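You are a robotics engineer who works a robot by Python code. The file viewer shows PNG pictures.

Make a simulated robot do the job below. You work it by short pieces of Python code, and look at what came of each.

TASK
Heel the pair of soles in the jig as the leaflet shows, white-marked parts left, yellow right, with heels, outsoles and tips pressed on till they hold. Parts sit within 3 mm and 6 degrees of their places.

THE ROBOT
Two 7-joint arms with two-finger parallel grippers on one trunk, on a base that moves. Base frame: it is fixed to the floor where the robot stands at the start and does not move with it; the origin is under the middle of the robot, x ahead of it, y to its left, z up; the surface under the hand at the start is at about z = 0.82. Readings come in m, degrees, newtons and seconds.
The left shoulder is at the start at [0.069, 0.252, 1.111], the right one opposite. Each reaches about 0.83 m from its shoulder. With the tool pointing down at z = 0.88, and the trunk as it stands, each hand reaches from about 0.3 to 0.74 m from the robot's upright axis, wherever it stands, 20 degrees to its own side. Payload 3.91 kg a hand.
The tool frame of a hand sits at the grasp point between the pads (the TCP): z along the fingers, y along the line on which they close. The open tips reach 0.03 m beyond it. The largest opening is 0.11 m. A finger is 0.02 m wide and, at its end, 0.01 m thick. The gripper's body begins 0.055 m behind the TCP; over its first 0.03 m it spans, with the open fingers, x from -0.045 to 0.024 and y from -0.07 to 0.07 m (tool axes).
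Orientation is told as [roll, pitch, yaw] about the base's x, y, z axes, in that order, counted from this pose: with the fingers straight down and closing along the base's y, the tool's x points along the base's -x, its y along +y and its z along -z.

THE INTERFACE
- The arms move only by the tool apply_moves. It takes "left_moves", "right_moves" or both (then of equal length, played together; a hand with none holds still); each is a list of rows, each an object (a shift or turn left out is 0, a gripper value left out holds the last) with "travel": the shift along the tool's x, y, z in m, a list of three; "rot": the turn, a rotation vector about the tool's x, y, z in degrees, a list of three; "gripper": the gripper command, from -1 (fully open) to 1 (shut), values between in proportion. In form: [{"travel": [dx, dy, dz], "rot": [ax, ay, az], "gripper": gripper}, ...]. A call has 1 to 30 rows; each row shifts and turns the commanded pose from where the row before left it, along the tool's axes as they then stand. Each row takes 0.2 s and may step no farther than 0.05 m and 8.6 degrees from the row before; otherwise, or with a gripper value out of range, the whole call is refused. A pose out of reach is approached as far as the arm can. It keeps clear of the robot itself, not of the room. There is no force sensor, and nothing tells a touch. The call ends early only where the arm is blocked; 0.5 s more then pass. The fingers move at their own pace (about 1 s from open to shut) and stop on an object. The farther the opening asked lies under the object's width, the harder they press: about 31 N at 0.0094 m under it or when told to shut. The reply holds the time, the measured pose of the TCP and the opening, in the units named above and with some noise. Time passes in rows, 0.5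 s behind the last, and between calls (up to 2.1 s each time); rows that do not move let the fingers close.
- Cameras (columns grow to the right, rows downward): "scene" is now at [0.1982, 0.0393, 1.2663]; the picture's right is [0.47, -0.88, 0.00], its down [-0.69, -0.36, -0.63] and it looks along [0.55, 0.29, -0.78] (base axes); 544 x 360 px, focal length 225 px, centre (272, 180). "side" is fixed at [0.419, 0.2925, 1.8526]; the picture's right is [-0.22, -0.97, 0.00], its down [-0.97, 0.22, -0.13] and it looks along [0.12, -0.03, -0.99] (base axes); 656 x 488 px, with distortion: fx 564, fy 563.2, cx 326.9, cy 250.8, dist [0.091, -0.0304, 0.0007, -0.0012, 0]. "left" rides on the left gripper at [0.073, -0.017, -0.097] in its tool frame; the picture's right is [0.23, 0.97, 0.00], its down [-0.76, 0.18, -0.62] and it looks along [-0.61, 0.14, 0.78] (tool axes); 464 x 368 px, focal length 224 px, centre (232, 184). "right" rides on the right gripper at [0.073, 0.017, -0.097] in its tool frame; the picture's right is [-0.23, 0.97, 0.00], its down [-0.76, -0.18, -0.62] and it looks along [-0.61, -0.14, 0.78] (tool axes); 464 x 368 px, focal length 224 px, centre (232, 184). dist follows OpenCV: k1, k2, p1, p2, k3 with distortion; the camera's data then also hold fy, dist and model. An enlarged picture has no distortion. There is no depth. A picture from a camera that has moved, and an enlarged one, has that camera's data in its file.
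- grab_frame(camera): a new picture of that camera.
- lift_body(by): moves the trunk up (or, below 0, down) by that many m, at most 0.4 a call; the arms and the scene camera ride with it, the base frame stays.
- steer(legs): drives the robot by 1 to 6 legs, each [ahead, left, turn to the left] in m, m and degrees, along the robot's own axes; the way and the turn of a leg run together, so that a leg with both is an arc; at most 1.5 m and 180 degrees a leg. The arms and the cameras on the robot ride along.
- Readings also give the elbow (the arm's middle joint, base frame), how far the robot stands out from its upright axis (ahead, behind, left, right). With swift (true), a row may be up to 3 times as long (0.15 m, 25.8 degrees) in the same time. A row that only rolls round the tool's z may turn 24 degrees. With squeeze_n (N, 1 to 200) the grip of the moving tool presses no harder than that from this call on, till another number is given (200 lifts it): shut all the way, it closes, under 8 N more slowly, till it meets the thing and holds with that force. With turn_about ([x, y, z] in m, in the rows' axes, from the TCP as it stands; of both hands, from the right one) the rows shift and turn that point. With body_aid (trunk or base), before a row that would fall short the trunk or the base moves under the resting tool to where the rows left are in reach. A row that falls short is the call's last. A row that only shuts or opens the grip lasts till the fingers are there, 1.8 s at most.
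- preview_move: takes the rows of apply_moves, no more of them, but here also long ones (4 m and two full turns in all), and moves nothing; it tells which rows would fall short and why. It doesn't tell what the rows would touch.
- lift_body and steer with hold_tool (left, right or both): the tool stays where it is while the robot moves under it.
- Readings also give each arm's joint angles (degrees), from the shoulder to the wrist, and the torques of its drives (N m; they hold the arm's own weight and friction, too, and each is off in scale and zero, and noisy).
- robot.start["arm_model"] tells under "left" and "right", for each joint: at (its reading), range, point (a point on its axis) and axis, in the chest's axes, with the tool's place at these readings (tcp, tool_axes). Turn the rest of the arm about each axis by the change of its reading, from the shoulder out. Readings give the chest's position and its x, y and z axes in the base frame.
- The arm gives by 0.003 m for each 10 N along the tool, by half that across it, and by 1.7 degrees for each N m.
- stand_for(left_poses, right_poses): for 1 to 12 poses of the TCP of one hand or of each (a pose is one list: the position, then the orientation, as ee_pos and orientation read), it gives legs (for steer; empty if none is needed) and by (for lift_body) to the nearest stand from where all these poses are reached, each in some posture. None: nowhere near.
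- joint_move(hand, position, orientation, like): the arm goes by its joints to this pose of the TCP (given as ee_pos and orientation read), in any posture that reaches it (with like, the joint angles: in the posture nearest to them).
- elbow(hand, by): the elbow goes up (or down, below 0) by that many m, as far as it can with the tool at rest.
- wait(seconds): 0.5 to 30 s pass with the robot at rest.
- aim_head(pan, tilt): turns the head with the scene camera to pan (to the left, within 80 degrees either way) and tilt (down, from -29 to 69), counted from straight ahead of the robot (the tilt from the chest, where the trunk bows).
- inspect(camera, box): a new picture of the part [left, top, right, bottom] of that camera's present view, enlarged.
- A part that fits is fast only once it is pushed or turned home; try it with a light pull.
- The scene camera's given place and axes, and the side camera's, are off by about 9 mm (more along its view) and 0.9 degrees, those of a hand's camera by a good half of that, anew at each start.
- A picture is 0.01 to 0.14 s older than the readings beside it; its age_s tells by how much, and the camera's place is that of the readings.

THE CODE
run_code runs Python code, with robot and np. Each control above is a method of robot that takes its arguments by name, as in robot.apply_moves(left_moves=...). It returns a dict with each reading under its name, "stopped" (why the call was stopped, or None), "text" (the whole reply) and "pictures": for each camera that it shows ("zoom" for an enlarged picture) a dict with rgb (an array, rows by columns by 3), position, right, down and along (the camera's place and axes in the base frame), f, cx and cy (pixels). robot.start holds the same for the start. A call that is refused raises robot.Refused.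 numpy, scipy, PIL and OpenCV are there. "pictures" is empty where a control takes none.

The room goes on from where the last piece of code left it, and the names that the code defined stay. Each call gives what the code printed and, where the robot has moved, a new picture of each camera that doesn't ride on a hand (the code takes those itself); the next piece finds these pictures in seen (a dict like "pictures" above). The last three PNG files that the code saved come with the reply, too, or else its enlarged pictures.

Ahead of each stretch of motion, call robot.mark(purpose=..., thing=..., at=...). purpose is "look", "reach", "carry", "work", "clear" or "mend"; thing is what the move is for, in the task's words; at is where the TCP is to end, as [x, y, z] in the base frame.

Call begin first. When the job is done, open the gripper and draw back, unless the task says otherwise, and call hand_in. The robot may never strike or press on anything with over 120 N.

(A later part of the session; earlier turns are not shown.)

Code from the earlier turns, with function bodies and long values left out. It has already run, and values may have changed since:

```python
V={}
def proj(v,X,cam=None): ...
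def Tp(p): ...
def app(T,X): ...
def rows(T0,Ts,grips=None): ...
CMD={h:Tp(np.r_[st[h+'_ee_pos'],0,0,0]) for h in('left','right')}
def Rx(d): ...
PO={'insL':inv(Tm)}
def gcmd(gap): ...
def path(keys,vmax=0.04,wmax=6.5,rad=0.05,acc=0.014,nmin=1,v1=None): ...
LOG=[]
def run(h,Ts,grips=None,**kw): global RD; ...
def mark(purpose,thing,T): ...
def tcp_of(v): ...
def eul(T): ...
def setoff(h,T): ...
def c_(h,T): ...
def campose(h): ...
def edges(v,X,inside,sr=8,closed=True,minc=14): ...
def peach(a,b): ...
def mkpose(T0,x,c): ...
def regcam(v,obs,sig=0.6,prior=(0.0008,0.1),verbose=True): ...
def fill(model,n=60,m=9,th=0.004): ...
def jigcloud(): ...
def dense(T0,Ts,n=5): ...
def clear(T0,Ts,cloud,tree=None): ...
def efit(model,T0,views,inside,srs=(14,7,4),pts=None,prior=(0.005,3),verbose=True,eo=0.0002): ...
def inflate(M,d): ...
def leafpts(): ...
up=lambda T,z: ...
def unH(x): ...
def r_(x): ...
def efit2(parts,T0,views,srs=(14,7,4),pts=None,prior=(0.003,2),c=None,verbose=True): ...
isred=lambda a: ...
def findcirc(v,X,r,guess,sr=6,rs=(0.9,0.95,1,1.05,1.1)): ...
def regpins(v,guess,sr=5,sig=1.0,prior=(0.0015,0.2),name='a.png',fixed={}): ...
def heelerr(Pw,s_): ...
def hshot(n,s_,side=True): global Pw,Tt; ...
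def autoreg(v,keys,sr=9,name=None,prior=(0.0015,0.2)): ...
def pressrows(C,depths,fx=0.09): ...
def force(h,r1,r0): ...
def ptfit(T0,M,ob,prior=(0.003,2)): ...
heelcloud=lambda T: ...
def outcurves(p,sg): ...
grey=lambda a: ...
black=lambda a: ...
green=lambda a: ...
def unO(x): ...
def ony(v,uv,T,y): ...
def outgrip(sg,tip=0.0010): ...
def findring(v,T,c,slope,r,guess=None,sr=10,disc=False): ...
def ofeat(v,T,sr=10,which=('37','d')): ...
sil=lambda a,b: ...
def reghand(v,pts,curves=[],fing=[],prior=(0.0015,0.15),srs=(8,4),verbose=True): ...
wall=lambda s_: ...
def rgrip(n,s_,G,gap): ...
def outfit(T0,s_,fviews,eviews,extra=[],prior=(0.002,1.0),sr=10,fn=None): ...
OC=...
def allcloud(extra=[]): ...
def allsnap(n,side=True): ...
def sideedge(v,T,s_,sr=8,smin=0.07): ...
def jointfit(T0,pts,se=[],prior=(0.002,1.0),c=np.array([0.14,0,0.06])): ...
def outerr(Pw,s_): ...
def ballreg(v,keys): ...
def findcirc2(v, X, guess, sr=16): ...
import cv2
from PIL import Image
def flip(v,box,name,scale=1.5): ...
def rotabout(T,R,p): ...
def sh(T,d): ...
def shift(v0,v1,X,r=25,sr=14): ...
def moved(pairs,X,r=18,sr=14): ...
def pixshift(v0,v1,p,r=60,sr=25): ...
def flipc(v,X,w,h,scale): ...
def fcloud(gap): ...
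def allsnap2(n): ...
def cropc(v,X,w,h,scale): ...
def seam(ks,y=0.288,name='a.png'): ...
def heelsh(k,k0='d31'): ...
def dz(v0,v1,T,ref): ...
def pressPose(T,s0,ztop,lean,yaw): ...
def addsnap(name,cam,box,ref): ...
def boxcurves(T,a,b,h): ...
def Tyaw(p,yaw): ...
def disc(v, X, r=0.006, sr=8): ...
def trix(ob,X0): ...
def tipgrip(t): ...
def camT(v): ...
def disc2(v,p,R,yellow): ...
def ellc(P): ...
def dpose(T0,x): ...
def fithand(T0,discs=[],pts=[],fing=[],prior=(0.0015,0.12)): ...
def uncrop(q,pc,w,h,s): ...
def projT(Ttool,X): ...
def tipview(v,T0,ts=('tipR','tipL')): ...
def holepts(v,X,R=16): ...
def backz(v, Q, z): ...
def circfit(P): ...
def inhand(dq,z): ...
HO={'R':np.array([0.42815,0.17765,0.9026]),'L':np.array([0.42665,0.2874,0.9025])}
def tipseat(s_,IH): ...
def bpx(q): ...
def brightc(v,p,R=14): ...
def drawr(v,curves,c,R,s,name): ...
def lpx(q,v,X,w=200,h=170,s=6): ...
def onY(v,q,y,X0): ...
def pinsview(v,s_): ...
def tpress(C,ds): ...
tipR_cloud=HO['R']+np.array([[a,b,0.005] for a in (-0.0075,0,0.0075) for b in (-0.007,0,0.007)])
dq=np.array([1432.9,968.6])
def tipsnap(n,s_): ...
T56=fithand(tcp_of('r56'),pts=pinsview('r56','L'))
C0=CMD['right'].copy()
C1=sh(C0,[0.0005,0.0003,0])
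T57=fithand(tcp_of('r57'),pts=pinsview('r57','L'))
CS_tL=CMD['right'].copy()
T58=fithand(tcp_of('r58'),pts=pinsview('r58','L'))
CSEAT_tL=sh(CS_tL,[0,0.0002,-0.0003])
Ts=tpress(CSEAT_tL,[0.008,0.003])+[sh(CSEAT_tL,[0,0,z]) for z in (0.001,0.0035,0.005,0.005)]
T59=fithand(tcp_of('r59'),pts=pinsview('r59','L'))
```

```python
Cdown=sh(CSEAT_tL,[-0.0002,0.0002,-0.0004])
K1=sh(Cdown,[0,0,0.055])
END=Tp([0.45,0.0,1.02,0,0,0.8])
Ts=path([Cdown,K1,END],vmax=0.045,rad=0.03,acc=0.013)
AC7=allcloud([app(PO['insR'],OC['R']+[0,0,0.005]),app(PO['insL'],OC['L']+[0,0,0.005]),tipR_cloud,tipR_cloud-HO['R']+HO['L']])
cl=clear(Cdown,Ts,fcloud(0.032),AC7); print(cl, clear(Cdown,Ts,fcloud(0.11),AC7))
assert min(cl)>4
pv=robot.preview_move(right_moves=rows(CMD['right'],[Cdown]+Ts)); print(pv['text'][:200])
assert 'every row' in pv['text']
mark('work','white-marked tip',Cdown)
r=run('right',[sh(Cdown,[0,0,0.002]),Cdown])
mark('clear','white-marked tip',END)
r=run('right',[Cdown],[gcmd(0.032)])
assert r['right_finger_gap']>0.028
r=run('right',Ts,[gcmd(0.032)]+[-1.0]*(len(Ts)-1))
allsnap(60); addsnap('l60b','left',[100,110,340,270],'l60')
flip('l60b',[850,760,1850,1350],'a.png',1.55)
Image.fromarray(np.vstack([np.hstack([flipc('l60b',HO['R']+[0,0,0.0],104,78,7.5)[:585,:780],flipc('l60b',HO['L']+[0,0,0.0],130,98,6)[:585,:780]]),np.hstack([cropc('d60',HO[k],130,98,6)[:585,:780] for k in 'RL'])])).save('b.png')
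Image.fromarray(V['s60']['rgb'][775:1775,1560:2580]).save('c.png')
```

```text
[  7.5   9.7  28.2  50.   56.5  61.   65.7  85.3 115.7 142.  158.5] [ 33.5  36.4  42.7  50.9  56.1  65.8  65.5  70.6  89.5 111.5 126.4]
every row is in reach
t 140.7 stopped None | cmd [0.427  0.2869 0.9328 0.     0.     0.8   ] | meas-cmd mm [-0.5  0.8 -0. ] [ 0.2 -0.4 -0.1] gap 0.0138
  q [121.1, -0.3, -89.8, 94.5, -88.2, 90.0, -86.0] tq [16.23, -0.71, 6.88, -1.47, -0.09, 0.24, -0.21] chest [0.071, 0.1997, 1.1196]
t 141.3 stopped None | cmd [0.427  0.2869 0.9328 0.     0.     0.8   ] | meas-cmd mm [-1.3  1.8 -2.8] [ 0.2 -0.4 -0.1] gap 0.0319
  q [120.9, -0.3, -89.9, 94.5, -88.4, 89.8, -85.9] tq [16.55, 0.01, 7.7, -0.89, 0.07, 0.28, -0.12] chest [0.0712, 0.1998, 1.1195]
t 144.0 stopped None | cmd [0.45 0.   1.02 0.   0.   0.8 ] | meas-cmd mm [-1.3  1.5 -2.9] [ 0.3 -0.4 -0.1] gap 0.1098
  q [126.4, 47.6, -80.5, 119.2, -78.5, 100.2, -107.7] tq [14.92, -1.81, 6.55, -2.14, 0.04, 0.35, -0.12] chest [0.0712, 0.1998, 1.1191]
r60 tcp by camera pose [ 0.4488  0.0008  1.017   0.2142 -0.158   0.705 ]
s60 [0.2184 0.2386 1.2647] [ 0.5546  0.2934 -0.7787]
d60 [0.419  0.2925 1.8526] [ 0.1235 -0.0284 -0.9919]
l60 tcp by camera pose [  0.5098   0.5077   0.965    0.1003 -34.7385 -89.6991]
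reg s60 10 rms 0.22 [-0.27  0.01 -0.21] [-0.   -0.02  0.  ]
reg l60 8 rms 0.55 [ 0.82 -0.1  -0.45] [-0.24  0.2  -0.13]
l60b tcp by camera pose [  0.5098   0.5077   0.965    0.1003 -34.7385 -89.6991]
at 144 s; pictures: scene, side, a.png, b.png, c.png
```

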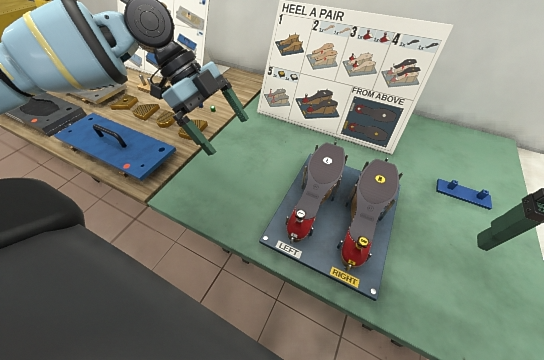

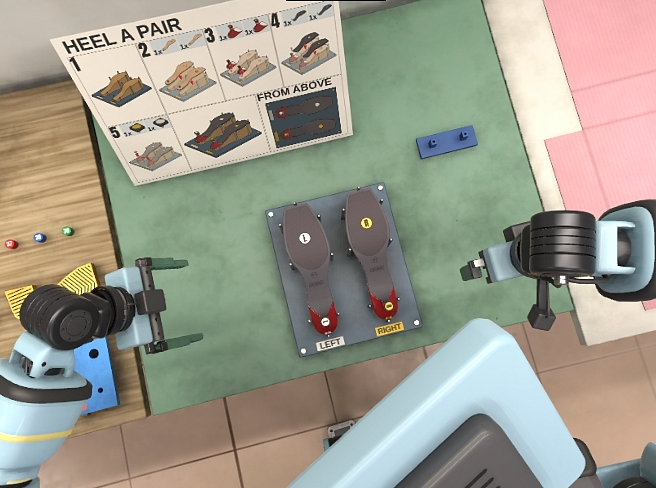

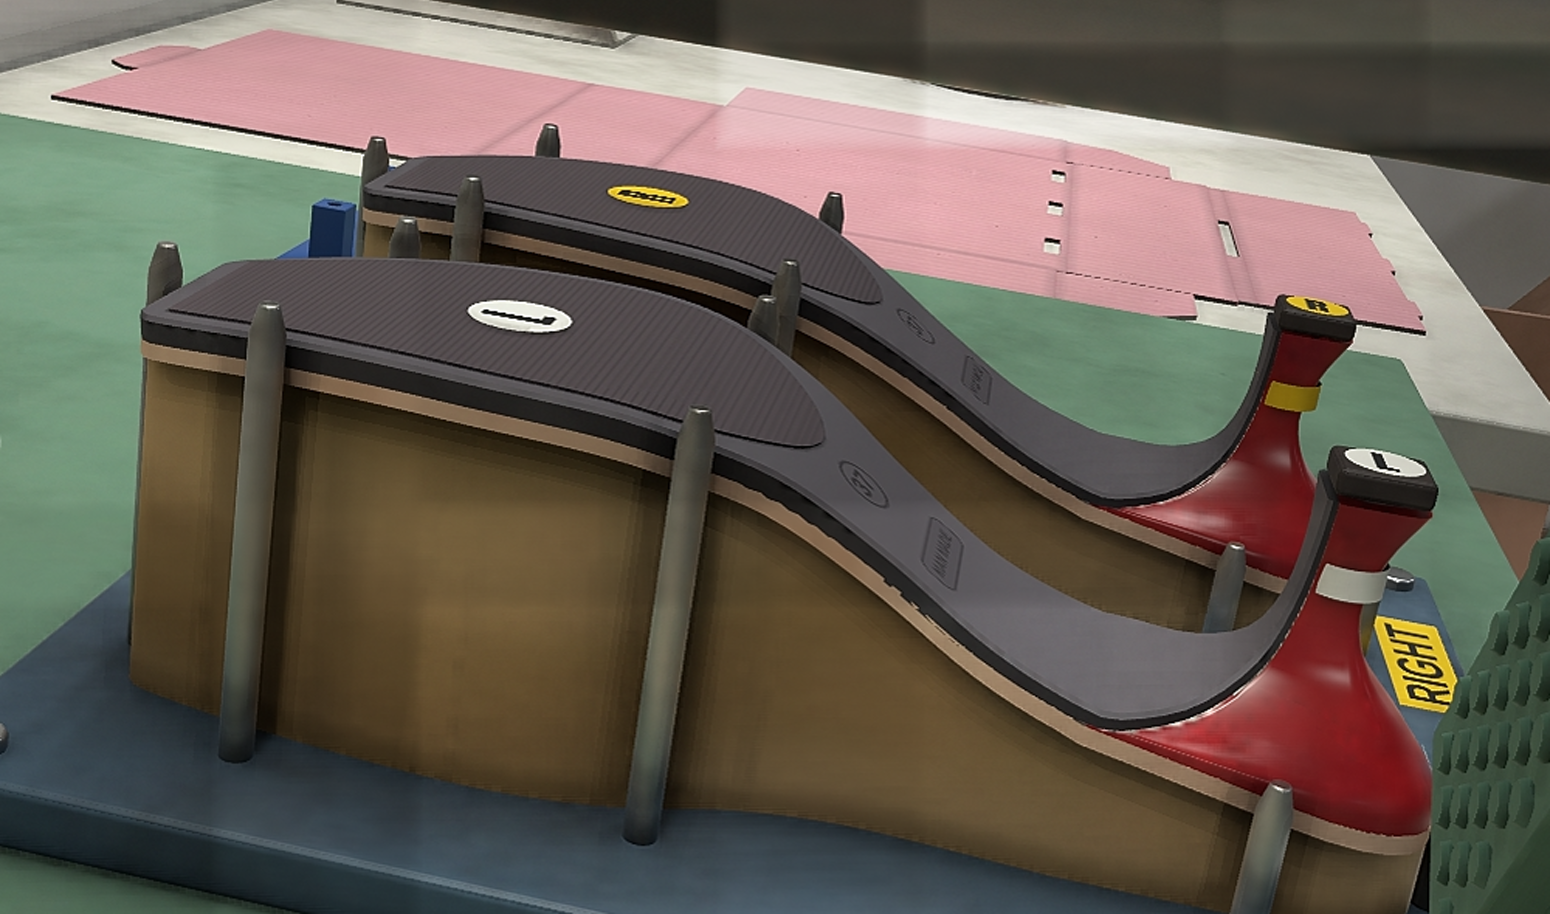

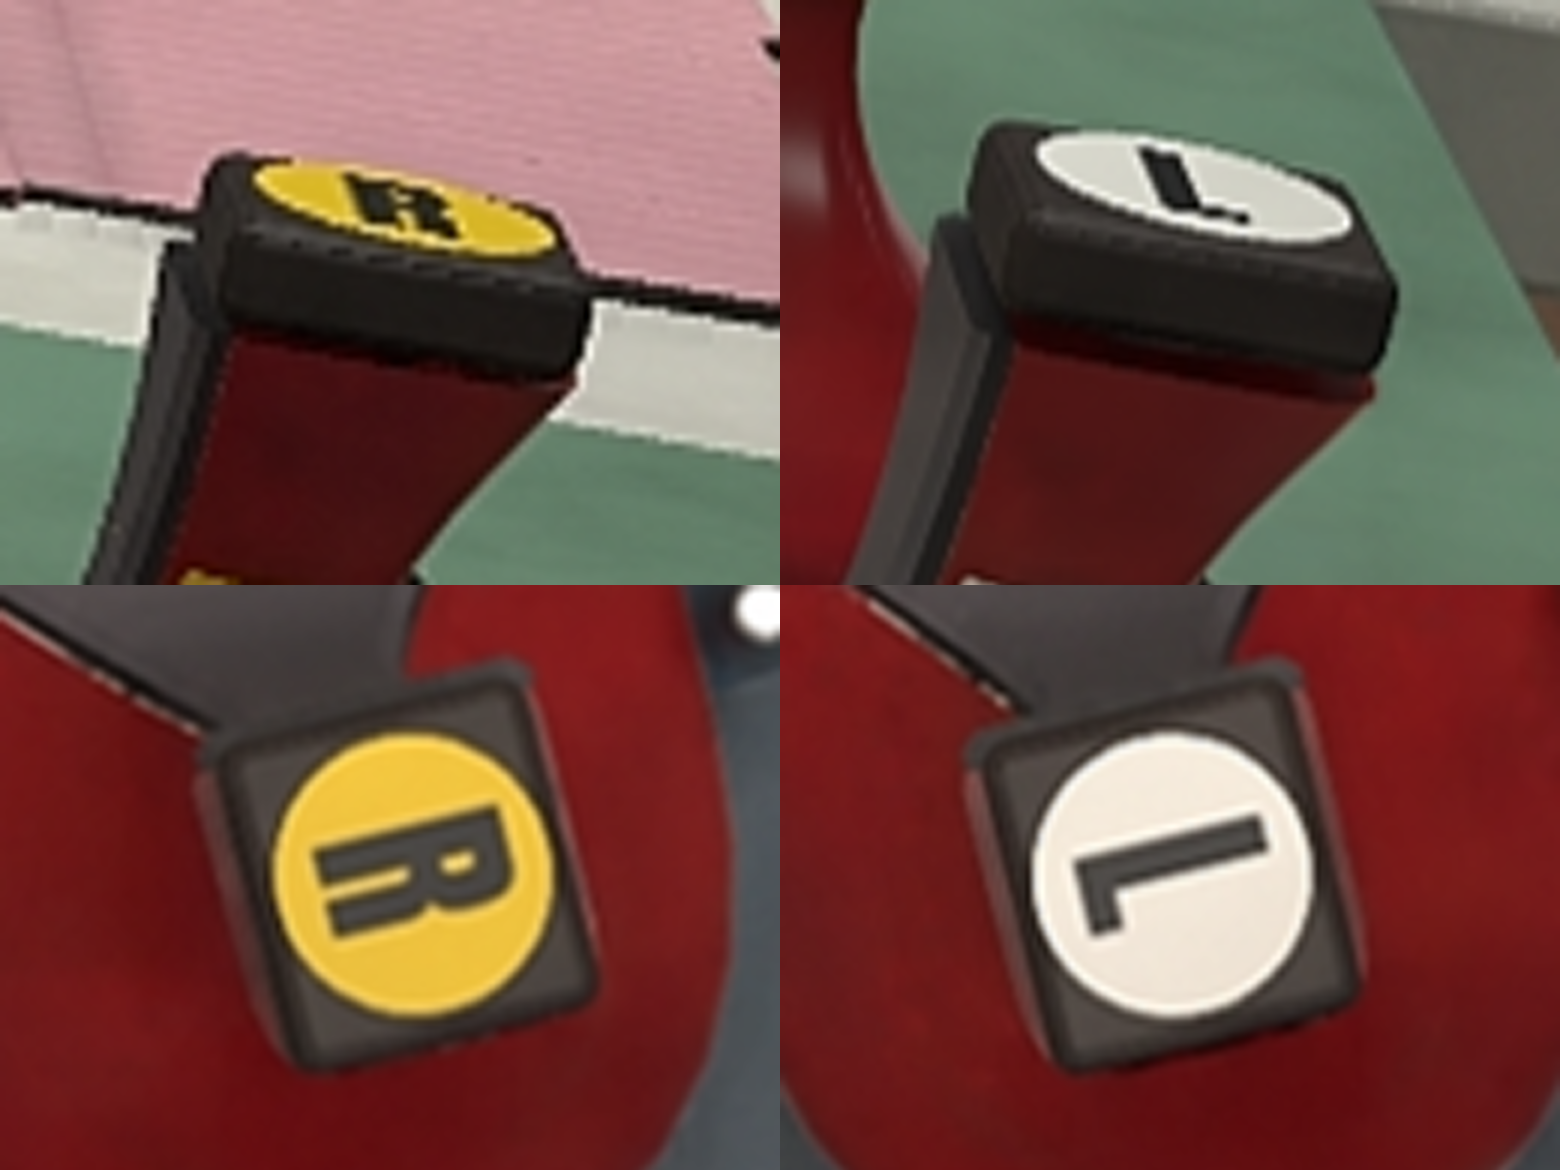

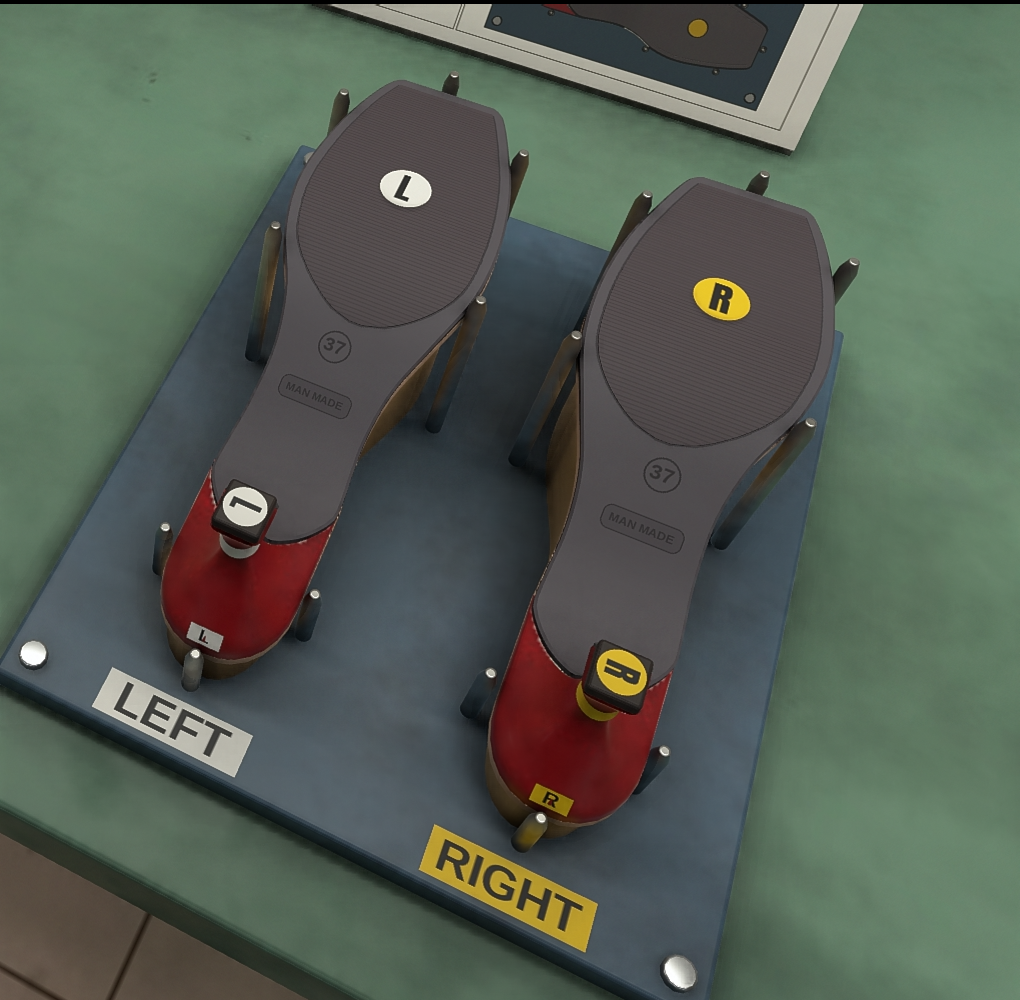

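```python
def tipz(n):
    out={}
    for s_ in 'RL':
        X=HO[s_]+[0,0,0.0053]
        ob={v:disc(v,X,0.0065,3)[0] for v in ['s%d'%n,'d%d'%n]}
        Xt,res=trix(ob,X); print(s_,'tip top - hole, mm',np.round((Xt-HO[s_])*1e3,2),res); out[s_]=Xt
    return out
tz=tipz(60)
# side view: disc centre against the heel band, compared with the hole seen earlier
for s_,ref in (('R','l46b'),('L','l46b')):
    Xb=HO[s_]+[0.0,0.006,-0.0145]
    q,c=shift(ref,'l60b',Xb,20,14); d=q-proj(ref,Xb[None])[0]
    Q=holepts(ref,HO[s_],12); hc=np.array([(Q[:,0].min()+Q[:,0].max())/2,(Q[:,1].min()+Q[:,1].max())/2])+d
    X=HO[s_]+[0,0,0.0053]
    p=proj('l60b',X[None])[0]; R=45; x0,y0=int(p[0])-R,int(p[1])-R
    a=cv2.resize(V['l60b']['rgb'][y0:y0+2*R,x0:x0+2*R].astype(np.float32),None,fx=6,fy=6,interpolation=cv2.INTER_CUBIC)
    m=((a[...,0]-a[...,2]>90) if s_=='R' else ((a[...,0]>140)&(a[...,2]>140))).astype(np.uint8)
    cs,_=cv2.findContours(m,cv2.RETR_EXTERNAL,cv2.CHAIN_APPROX_NONE)
    pts_=np.vstack([c for c in cs if cv2.contourArea(c)>300 and np.linalg.norm(c.reshape(-1,2).mean(0)-6*R)<130])
    M=cv2.moments(cv2.convexHull(pts_)); dc=(np.array([M['m10'],M['m01']])/M['m00']+0.5)/6-0.5+[x0,y0]
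    a_=onY('l60b',hc,HO[s_][1],X); b_=onY('l60b',dc,HO[s_][1],X)
    print(s_,'disc - hole (x,z) mm',np.round((b_-a_)*1e3,2),round(float(c),2))
Image.fromarray(np.clip(np.hstack([flipc('l60b',HO['R']+[0,0,0.0],104,78,7.5)[:585,:780],flipc('l60b',HO['L']+[0,0,0.0],130,98,6)[:585,:780]]).astype(float)*2.6,0,255).astype(np.uint8)).save('a.png')
Image.fromarray(np.clip(np.hstack([cropc('s60',HO['R'],110,110,7),cropc('s60',HO['L'],110,110,7)]).astype(float)*2,0,255).astype(np.uint8)).save('b.png')
```

```text
R tip top - hole, mm [-0.1  -0.62  4.9 ] [-0.2 -0.1  0.2 -0. ]
L tip top - hole, mm [ 0.09 -0.11  5.57] [ 0.1  0.  -0.1  0.1]
R disc - hole (x,z) mm [0.2  5.15] 0.99
L disc - hole (x,z) mm [0.24 5.78] 0.98
at 144 s; pictures: a.png, b.png
```

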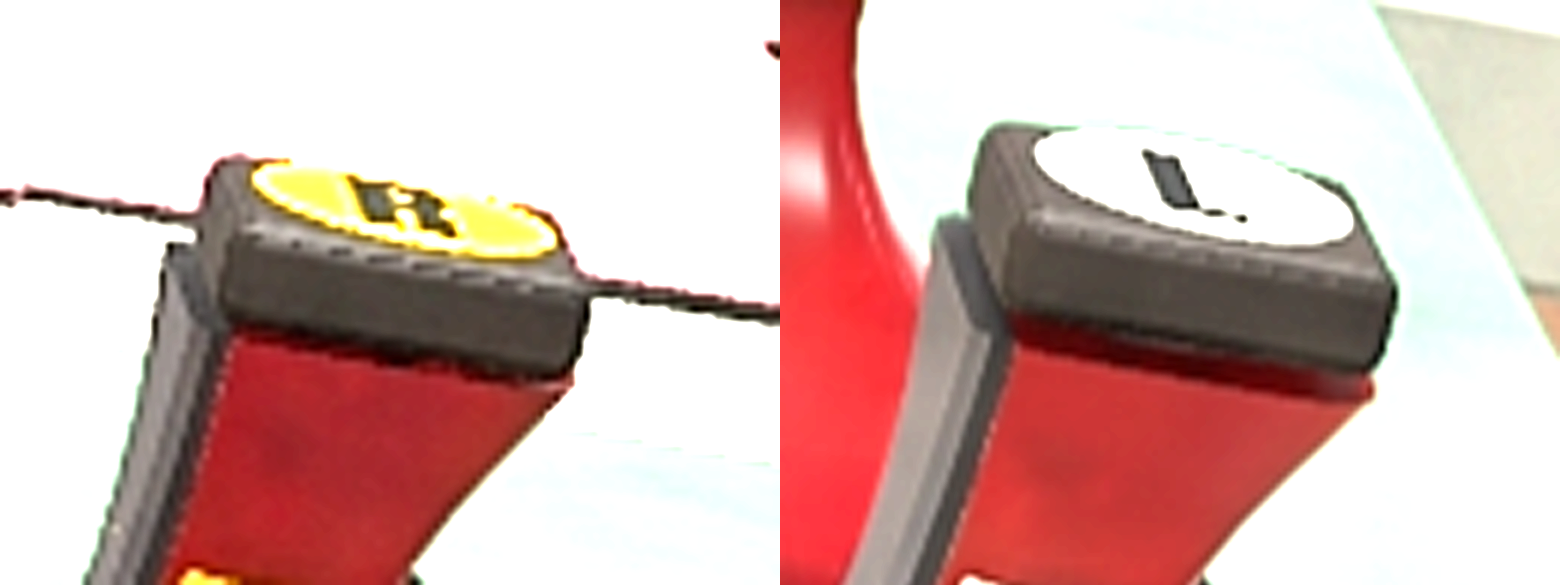

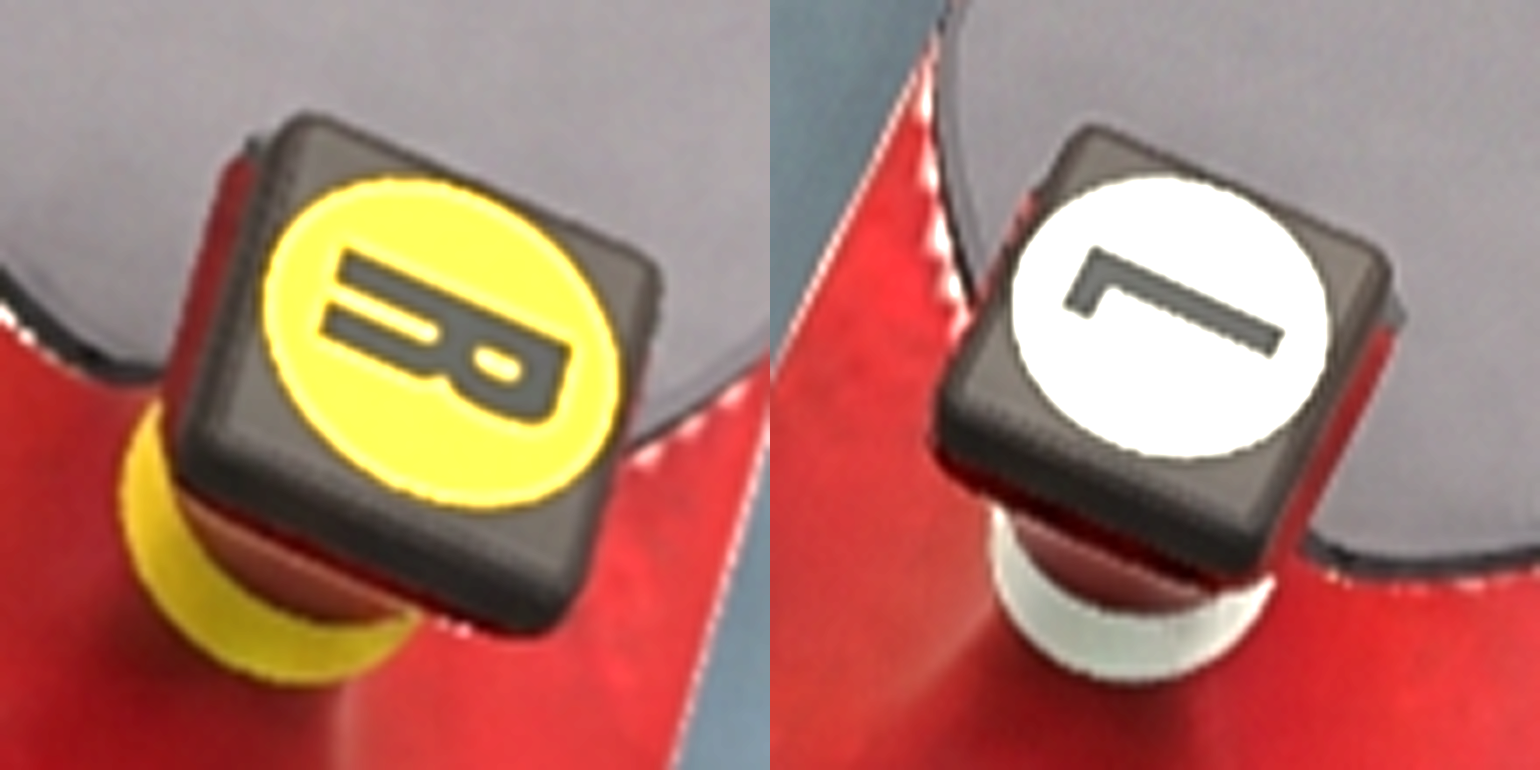

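```python
PTL=Tp([0.4270,0.2865,0.9386,0,0,0.8])
HOV=sh(PTL,[0,0,0.006])
Ts=path([CMD['right'],sh(PTL,[0,0,0.04]),HOV],vmax=0.045,rad=0.03,acc=0.013)
for gg in (0.11,0.05,0.0): print(clear(CMD['right'],Ts,fcloud(gg),AC7))
mark('mend','white-marked tip',PTL)
r=run('right',Ts+[HOV],[1.0]*(len(Ts)+1))
assert r['right_finger_gap']<0.002
tipsnap(61,'L')
T61=fithand(tcp_of('r61'),pts=pinsview('r61','L'))
```

```text
[125.2 109.1  86.2  67.1  61.2  61.2  49.8  44.1  40.8  37.8  35.9]
[149.6 132.1 105.6  76.7  61.   56.8  49.7  44.2  33.   20.7  16.9]
[170.4 153.1 125.   91.6  65.4  55.4  51.8  46.9  31.5  13.4   5.5]
t 146.8 stopped None | cmd [0.427  0.2865 0.9446 0.     0.     0.8   ] | meas-cmd mm [-1.2  1.3 -2.8] [ 0.1 -0.4 -0.1] gap 0.0002
  q [122.7, -0.3, -89.3, 94.6, -86.7, 90.4, -85.9] tq [16.56, -0.35, 7.6, -1.45, 0.07, 0.21, -0.17] chest [0.0722, 0.1991, 1.1175]
r61 tcp by camera pose [ 0.4276  0.2866  0.9428  0.0954 -0.2237  0.8519]
s61 [0.2187 0.2385 1.2636] [ 0.5546  0.2934 -0.7787]
d61 [0.419  0.2925 1.8526] [ 0.1235 -0.0284 -0.9919]
l61 tcp by camera pose [  0.5098   0.5077   0.965    0.1028 -34.729  -89.7005]
reg s61 6 rms 0.25 [-0.23  0.08 -0.25] [ 0.01 -0.02  0.01]
reg l61 8 rms 0.69 [ 0.44  0.03 -0.08] [-0.22  0.19 -0.11]
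r61 tcp by camera pose [ 0.4276  0.2866  0.9428  0.0954 -0.2237  0.8519]
l61b tcp by camera pose [  0.5098   0.5077   0.965    0.1028 -34.729  -89.7005]
res [ 0.6  2.2  1.2 -2.  -1.9 -0.4 -0.5 -0.1 -0.3 -0.3  0.2  0.3]
tcp [ 0.4268  0.2865  0.9423  0.0647 -0.2     0.8922]
at 147 s; pictures: scene, side, b.png, a.png
```

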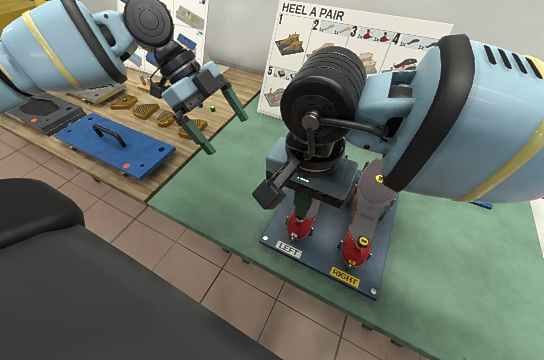

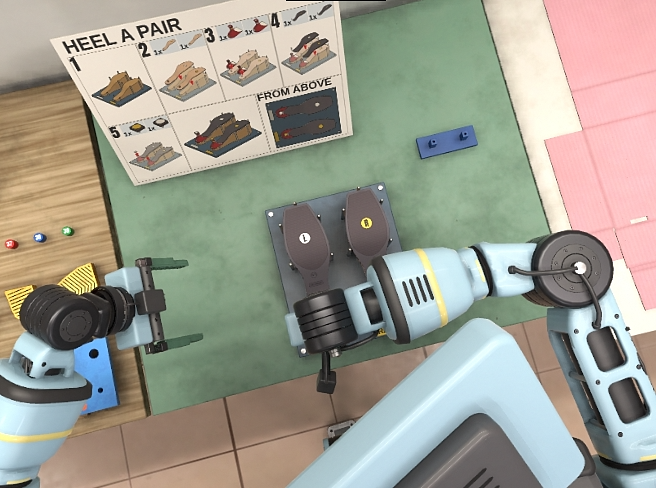

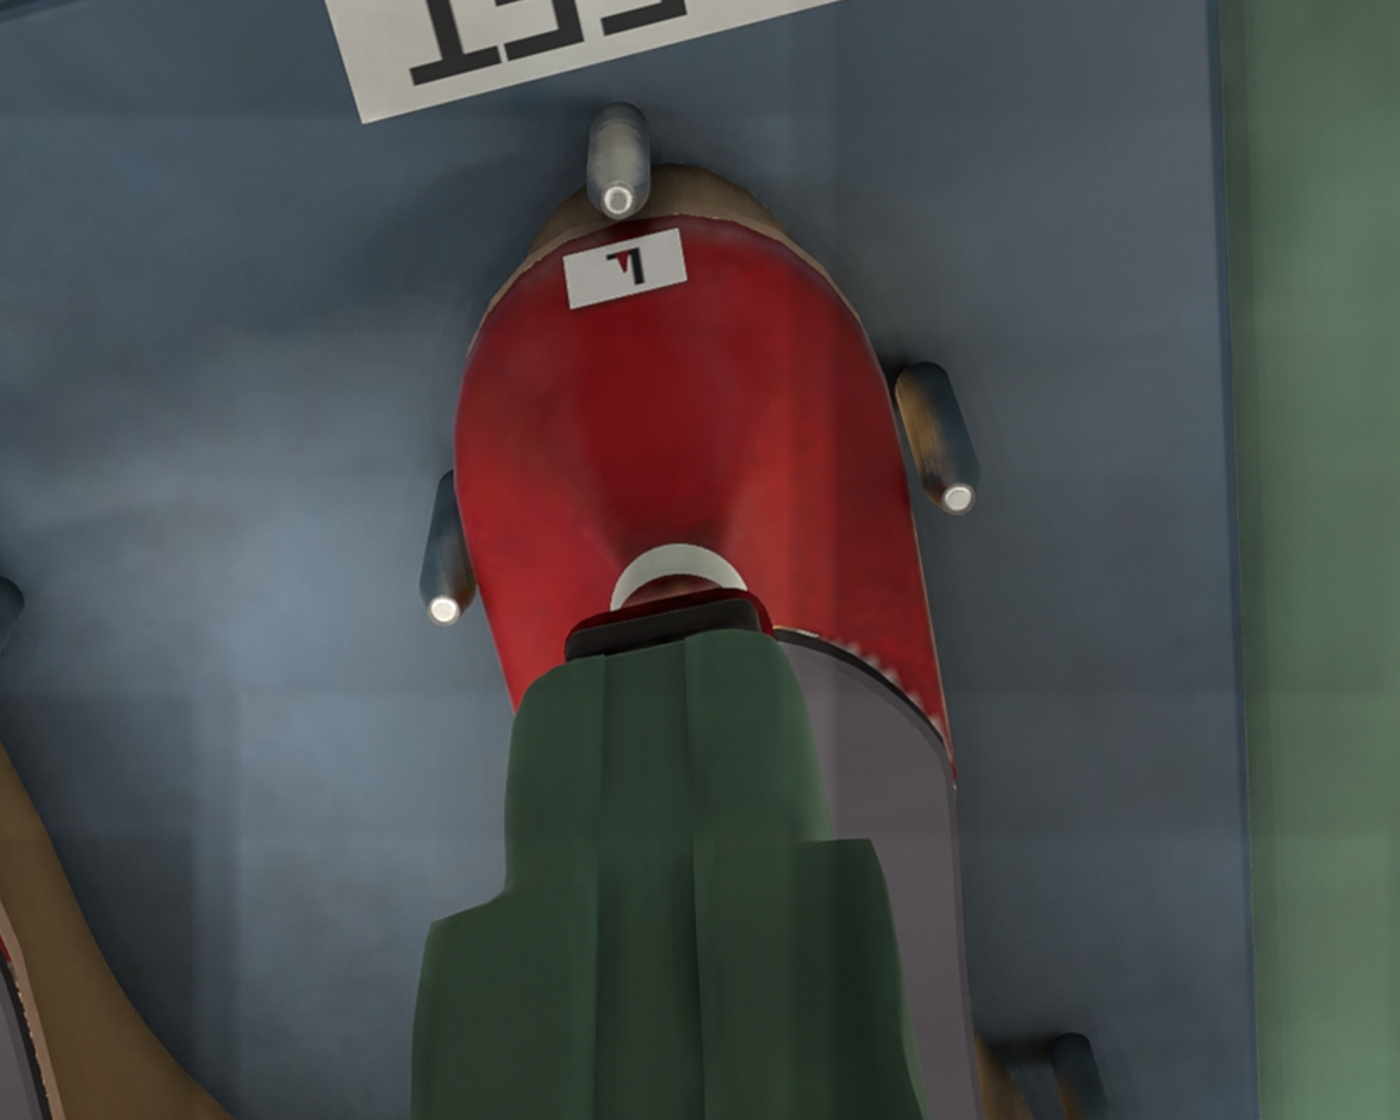

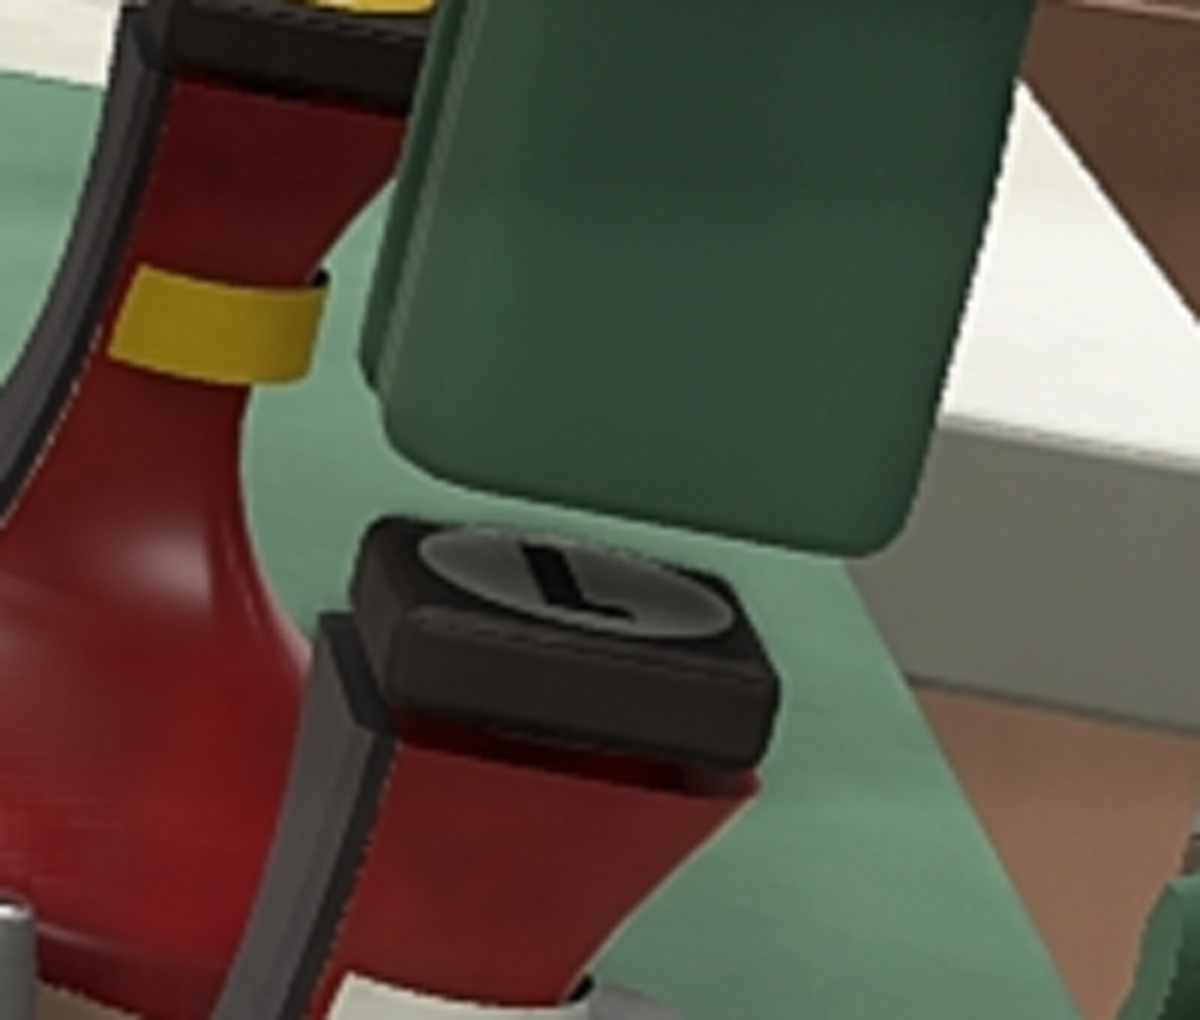

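```python
PTL=sh(PTL,[0.0003,0.0006,0])
Ts=[sh(PTL,[0,0,0.002])]+tpress(PTL,[0.002,0.007,0.012,0.016,0.0175,0.0175])
mark('work','white-marked tip',Ts[-1])
r=run('right',Ts)
print(force('right',LOG[-1][2],LOG[-2][2]))
tipsnap(62,'L')
```

```text
t 148.3 stopped None | cmd [0.4285 0.288  0.9211 0.     0.     0.8   ] | meas-cmd mm [-1.6  0.4 16.2] [ 0.2 -0.7  0. ] gap 0.0002
  q [122.0, -0.5, -89.8, 94.2, -87.8, 89.8, -86.1] tq [4.77, -1.98, -4.5, -0.95, -0.4, -0.95, -0.06] chest [0.0682, 0.1983, 1.1187]
(array([  1.4452,   4.4116, -36.7962]), array([ 0.3393,  0.0175,  0.3389, -0.0161, -0.0026, -0.0007,  0.    ]), array([-11.79,  -1.63, -12.1 ,   0.5 ,  -0.47,  -1.16,   0.11]))
r62 tcp by camera pose [ 0.4264  0.2877  0.9375  0.2697 -0.6959  0.746 ]
s62 [0.216  0.2372 1.2643] [ 0.5564  0.2941 -0.7771]
d62 [0.419  0.2925 1.8526] [ 0.1235 -0.0284 -0.9919]
l62 tcp by camera pose [  0.5063   0.5056   0.9662   0.0951 -34.8952 -89.8618]
reg s62 6 rms 0.22 [-0.12  0.09 -0.27] [ 0.01 -0.01  0.01]
reg l62 7 rms 0.75 [ 1.73  1.02 -0.33] [0.   0.11 0.05]
r62 tcp by camera pose [ 0.4264  0.2877  0.9375  0.2697 -0.6959  0.746 ]
l62b tcp by camera pose [  0.5063   0.5056   0.9662   0.0951 -34.8952 -89.8618]
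at 148 s; pictures: scene, side, b.png, a.png
```

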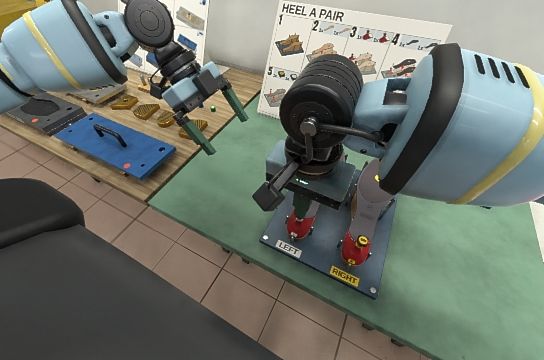

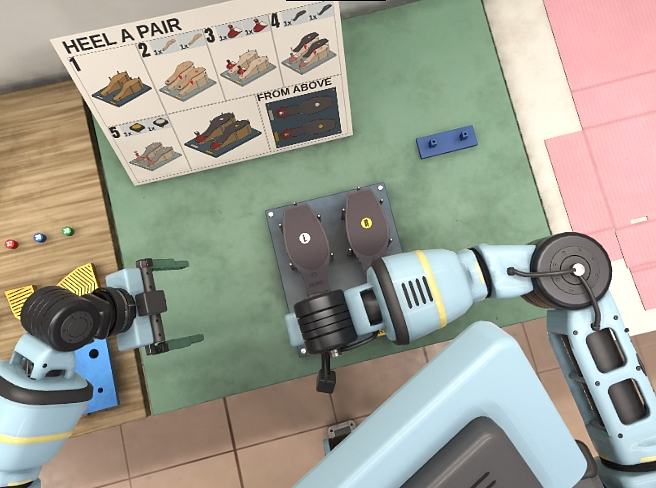

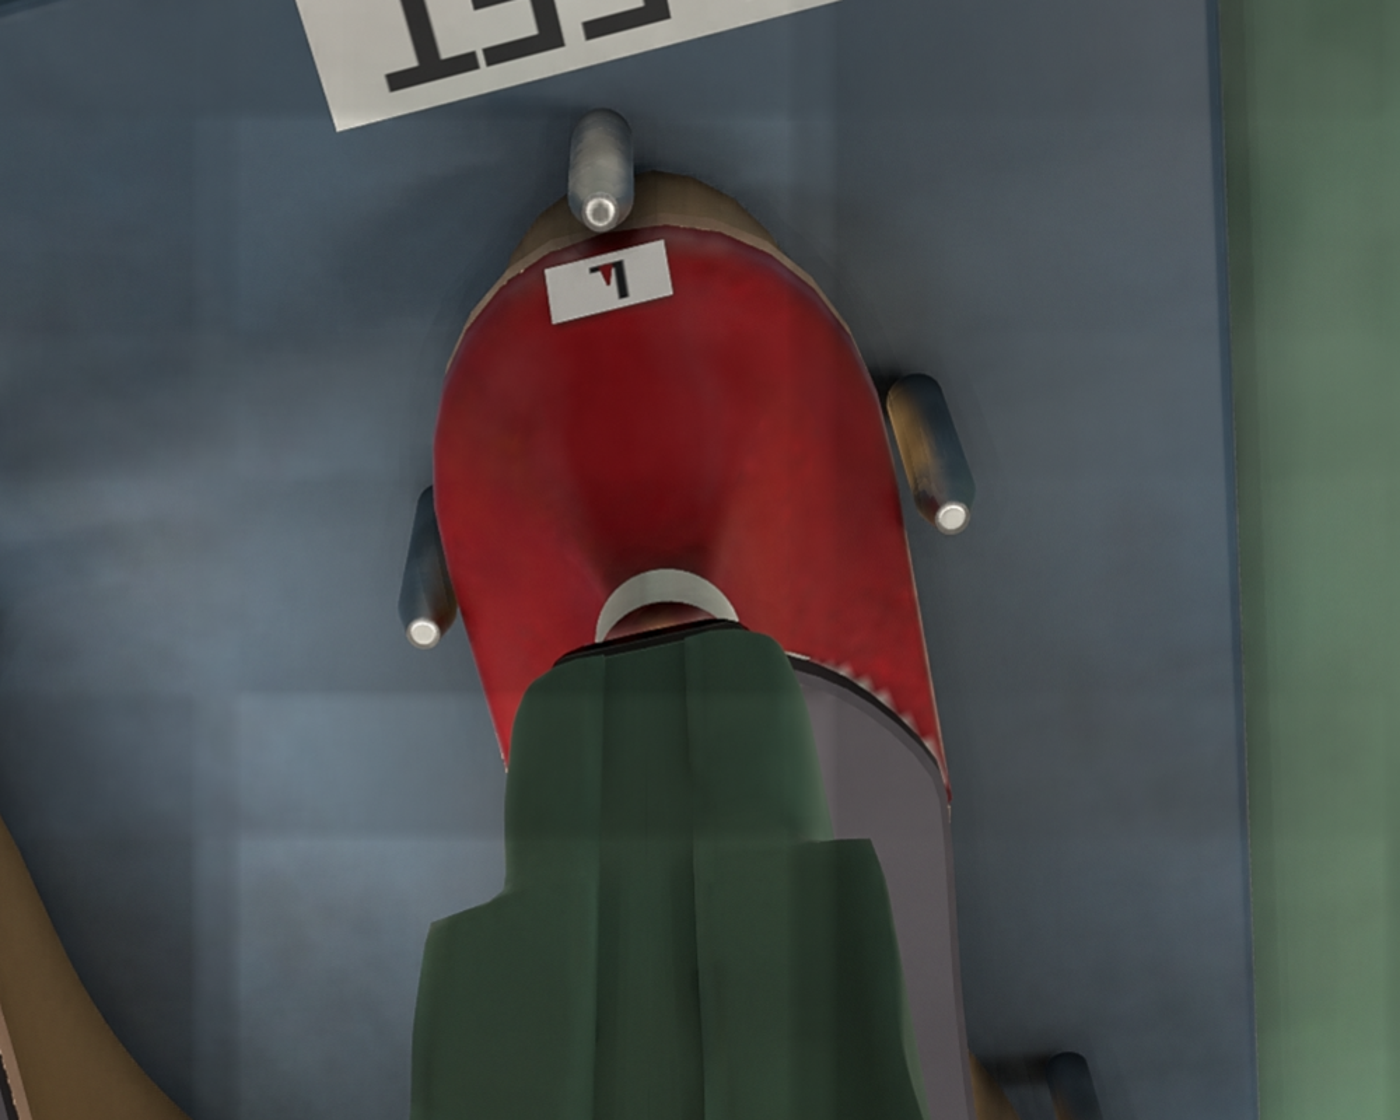

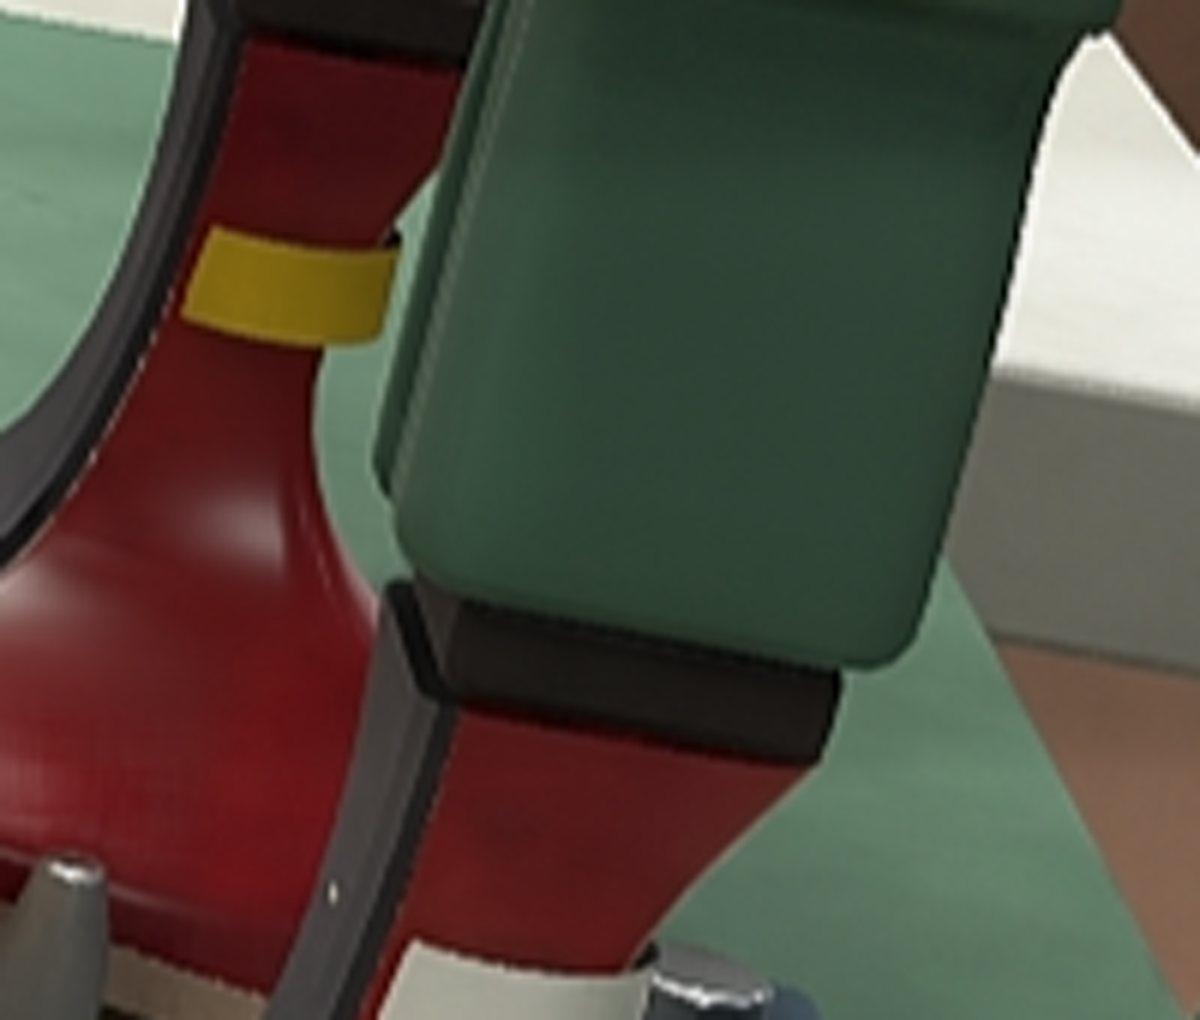

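```python
HR_=Tp([0.4282,0.1765,0.962,0,0,0.8])
Ts=tpress(PTL,[0.009,0.0])+path([PTL,sh(PTL,[0,0,0.026]),HR_],vmax=0.04,rad=0.02,acc=0.013)
print(clear(PTL,Ts[2:],fcloud(0),AC7))
mark('clear','white-marked tip',HR_)
r=run('right',Ts)
allsnap(63); addsnap('l63b','left',[120,125,230,230],'l63')
def tipside(v):
    for s_ in 'RL':
        ref='l46b'
        Xb=HO[s_]+[0.0,0.006,-0.0145]
        q,c=shift(ref,v,Xb,20,16); d=q-proj(ref,Xb[None])[0]
        Q=holepts(ref,HO[s_],12); hc=np.array([(Q[:,0].min()+Q[:,0].max())/2,(Q[:,1].min()+Q[:,1].max())/2])+d
        X=HO[s_]+[0,0,0.0053]
        p=proj(v,X[None])[0]; R=45; x0,y0=int(p[0])-R,int(p[1])-R
        a=cv2.resize(V[v]['rgb'][y0:y0+2*R,x0:x0+2*R].astype(np.float32),None,fx=6,fy=6,interpolation=cv2.INTER_CUBIC)
        hi=np.percentile(a[6*R-40:6*R+40,6*R-100:6*R+100,0],85)
        m=((a[...,0]-a[...,2]>0.38*hi)&(a[...,1]>0.6*a[...,0]) if s_=='R' else ((a[...,0]>0.6*hi)&(a[...,2]>0.6*hi)&(a[...,0]>0.92*a[...,1]))).astype(np.uint8)
        cs,_=cv2.findContours(m,cv2.RETR_EXTERNAL,cv2.CHAIN_APPROX_NONE)
        pts_=np.vstack([c_0 for c_0 in cs if cv2.contourArea(c_0)>300 and np.linalg.norm(c_0.reshape(-1,2).mean(0)-6*R)<130])
        M=cv2.moments(cv2.convexHull(pts_)); dc=(np.array([M['m10'],M['m01']])/M['m00']+0.5)/6-0.5+[x0,y0]
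        print(v,s_,'disc - hole (x,z) mm',np.round((onY(v,dc,HO[s_][1],X)-onY(v,hc,HO[s_][1],X))*1e3,2),round(float(c),2))
tipside('l60b'); tipside('l63b')
Image.fromarray(np.clip(np.vstack([np.hstack([flipc(k,HO['R'],104,78,7.5)[:585,:780],flipc(k,HO['L'],130,98,6)[:585,:780]]) for k in ['l60b','l63b']]).astype(float)*2.0,0,255).astype(np.uint8)).save('a.png')
```

```text
[ 1.3 11.4 24.1 25.7 22.8 22.6]
t 150.3 stopped None | cmd [0.4282 0.1765 0.962  0.     0.     0.8   ] | meas-cmd mm [-2.7  2.  -2.3] [ 0.1 -0.3  0. ] gap 0.0002
  q [123.1, 18.6, -86.7, 111.7, -85.2, 92.8, -87.5] tq [16.23, -1.32, 7.4, -1.59, 0.16, 0.37, -0.17] chest [0.0715, 0.1985, 1.1183]
r63 tcp by camera pose [ 0.4261  0.176   0.9607  0.1942 -0.3357  0.7697]
s63 [0.2186 0.2385 1.2636] [ 0.5547  0.2934 -0.7786]
d63 [0.419  0.2925 1.8526] [ 0.1235 -0.0284 -0.9919]
l63 tcp by camera pose [  0.5093   0.5081   0.9642   0.0797 -34.8956 -89.752 ]
reg s63 7 rms 0.18 [-0.04  0.06 -0.24] [ 0.02 -0.01 -0.01]
reg l63 8 rms 0.65 [ 0.87 -0.38  0.65] [-0.11  0.17 -0.04]
l63b tcp by camera pose [  0.5093   0.5081   0.9642   0.0797 -34.8956 -89.752 ]
l60b R disc - hole (x,z) mm [0.19 5.16] 0.99
l60b L disc - hole (x,z) mm [0.24 5.77] 0.98
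l63b R disc - hole (x,z) mm [0.19 5.23] 0.95
l63b L disc - hole (x,z) mm [0.01 4.93] 0.99
at 150 s; pictures: scene, side, a.png
```

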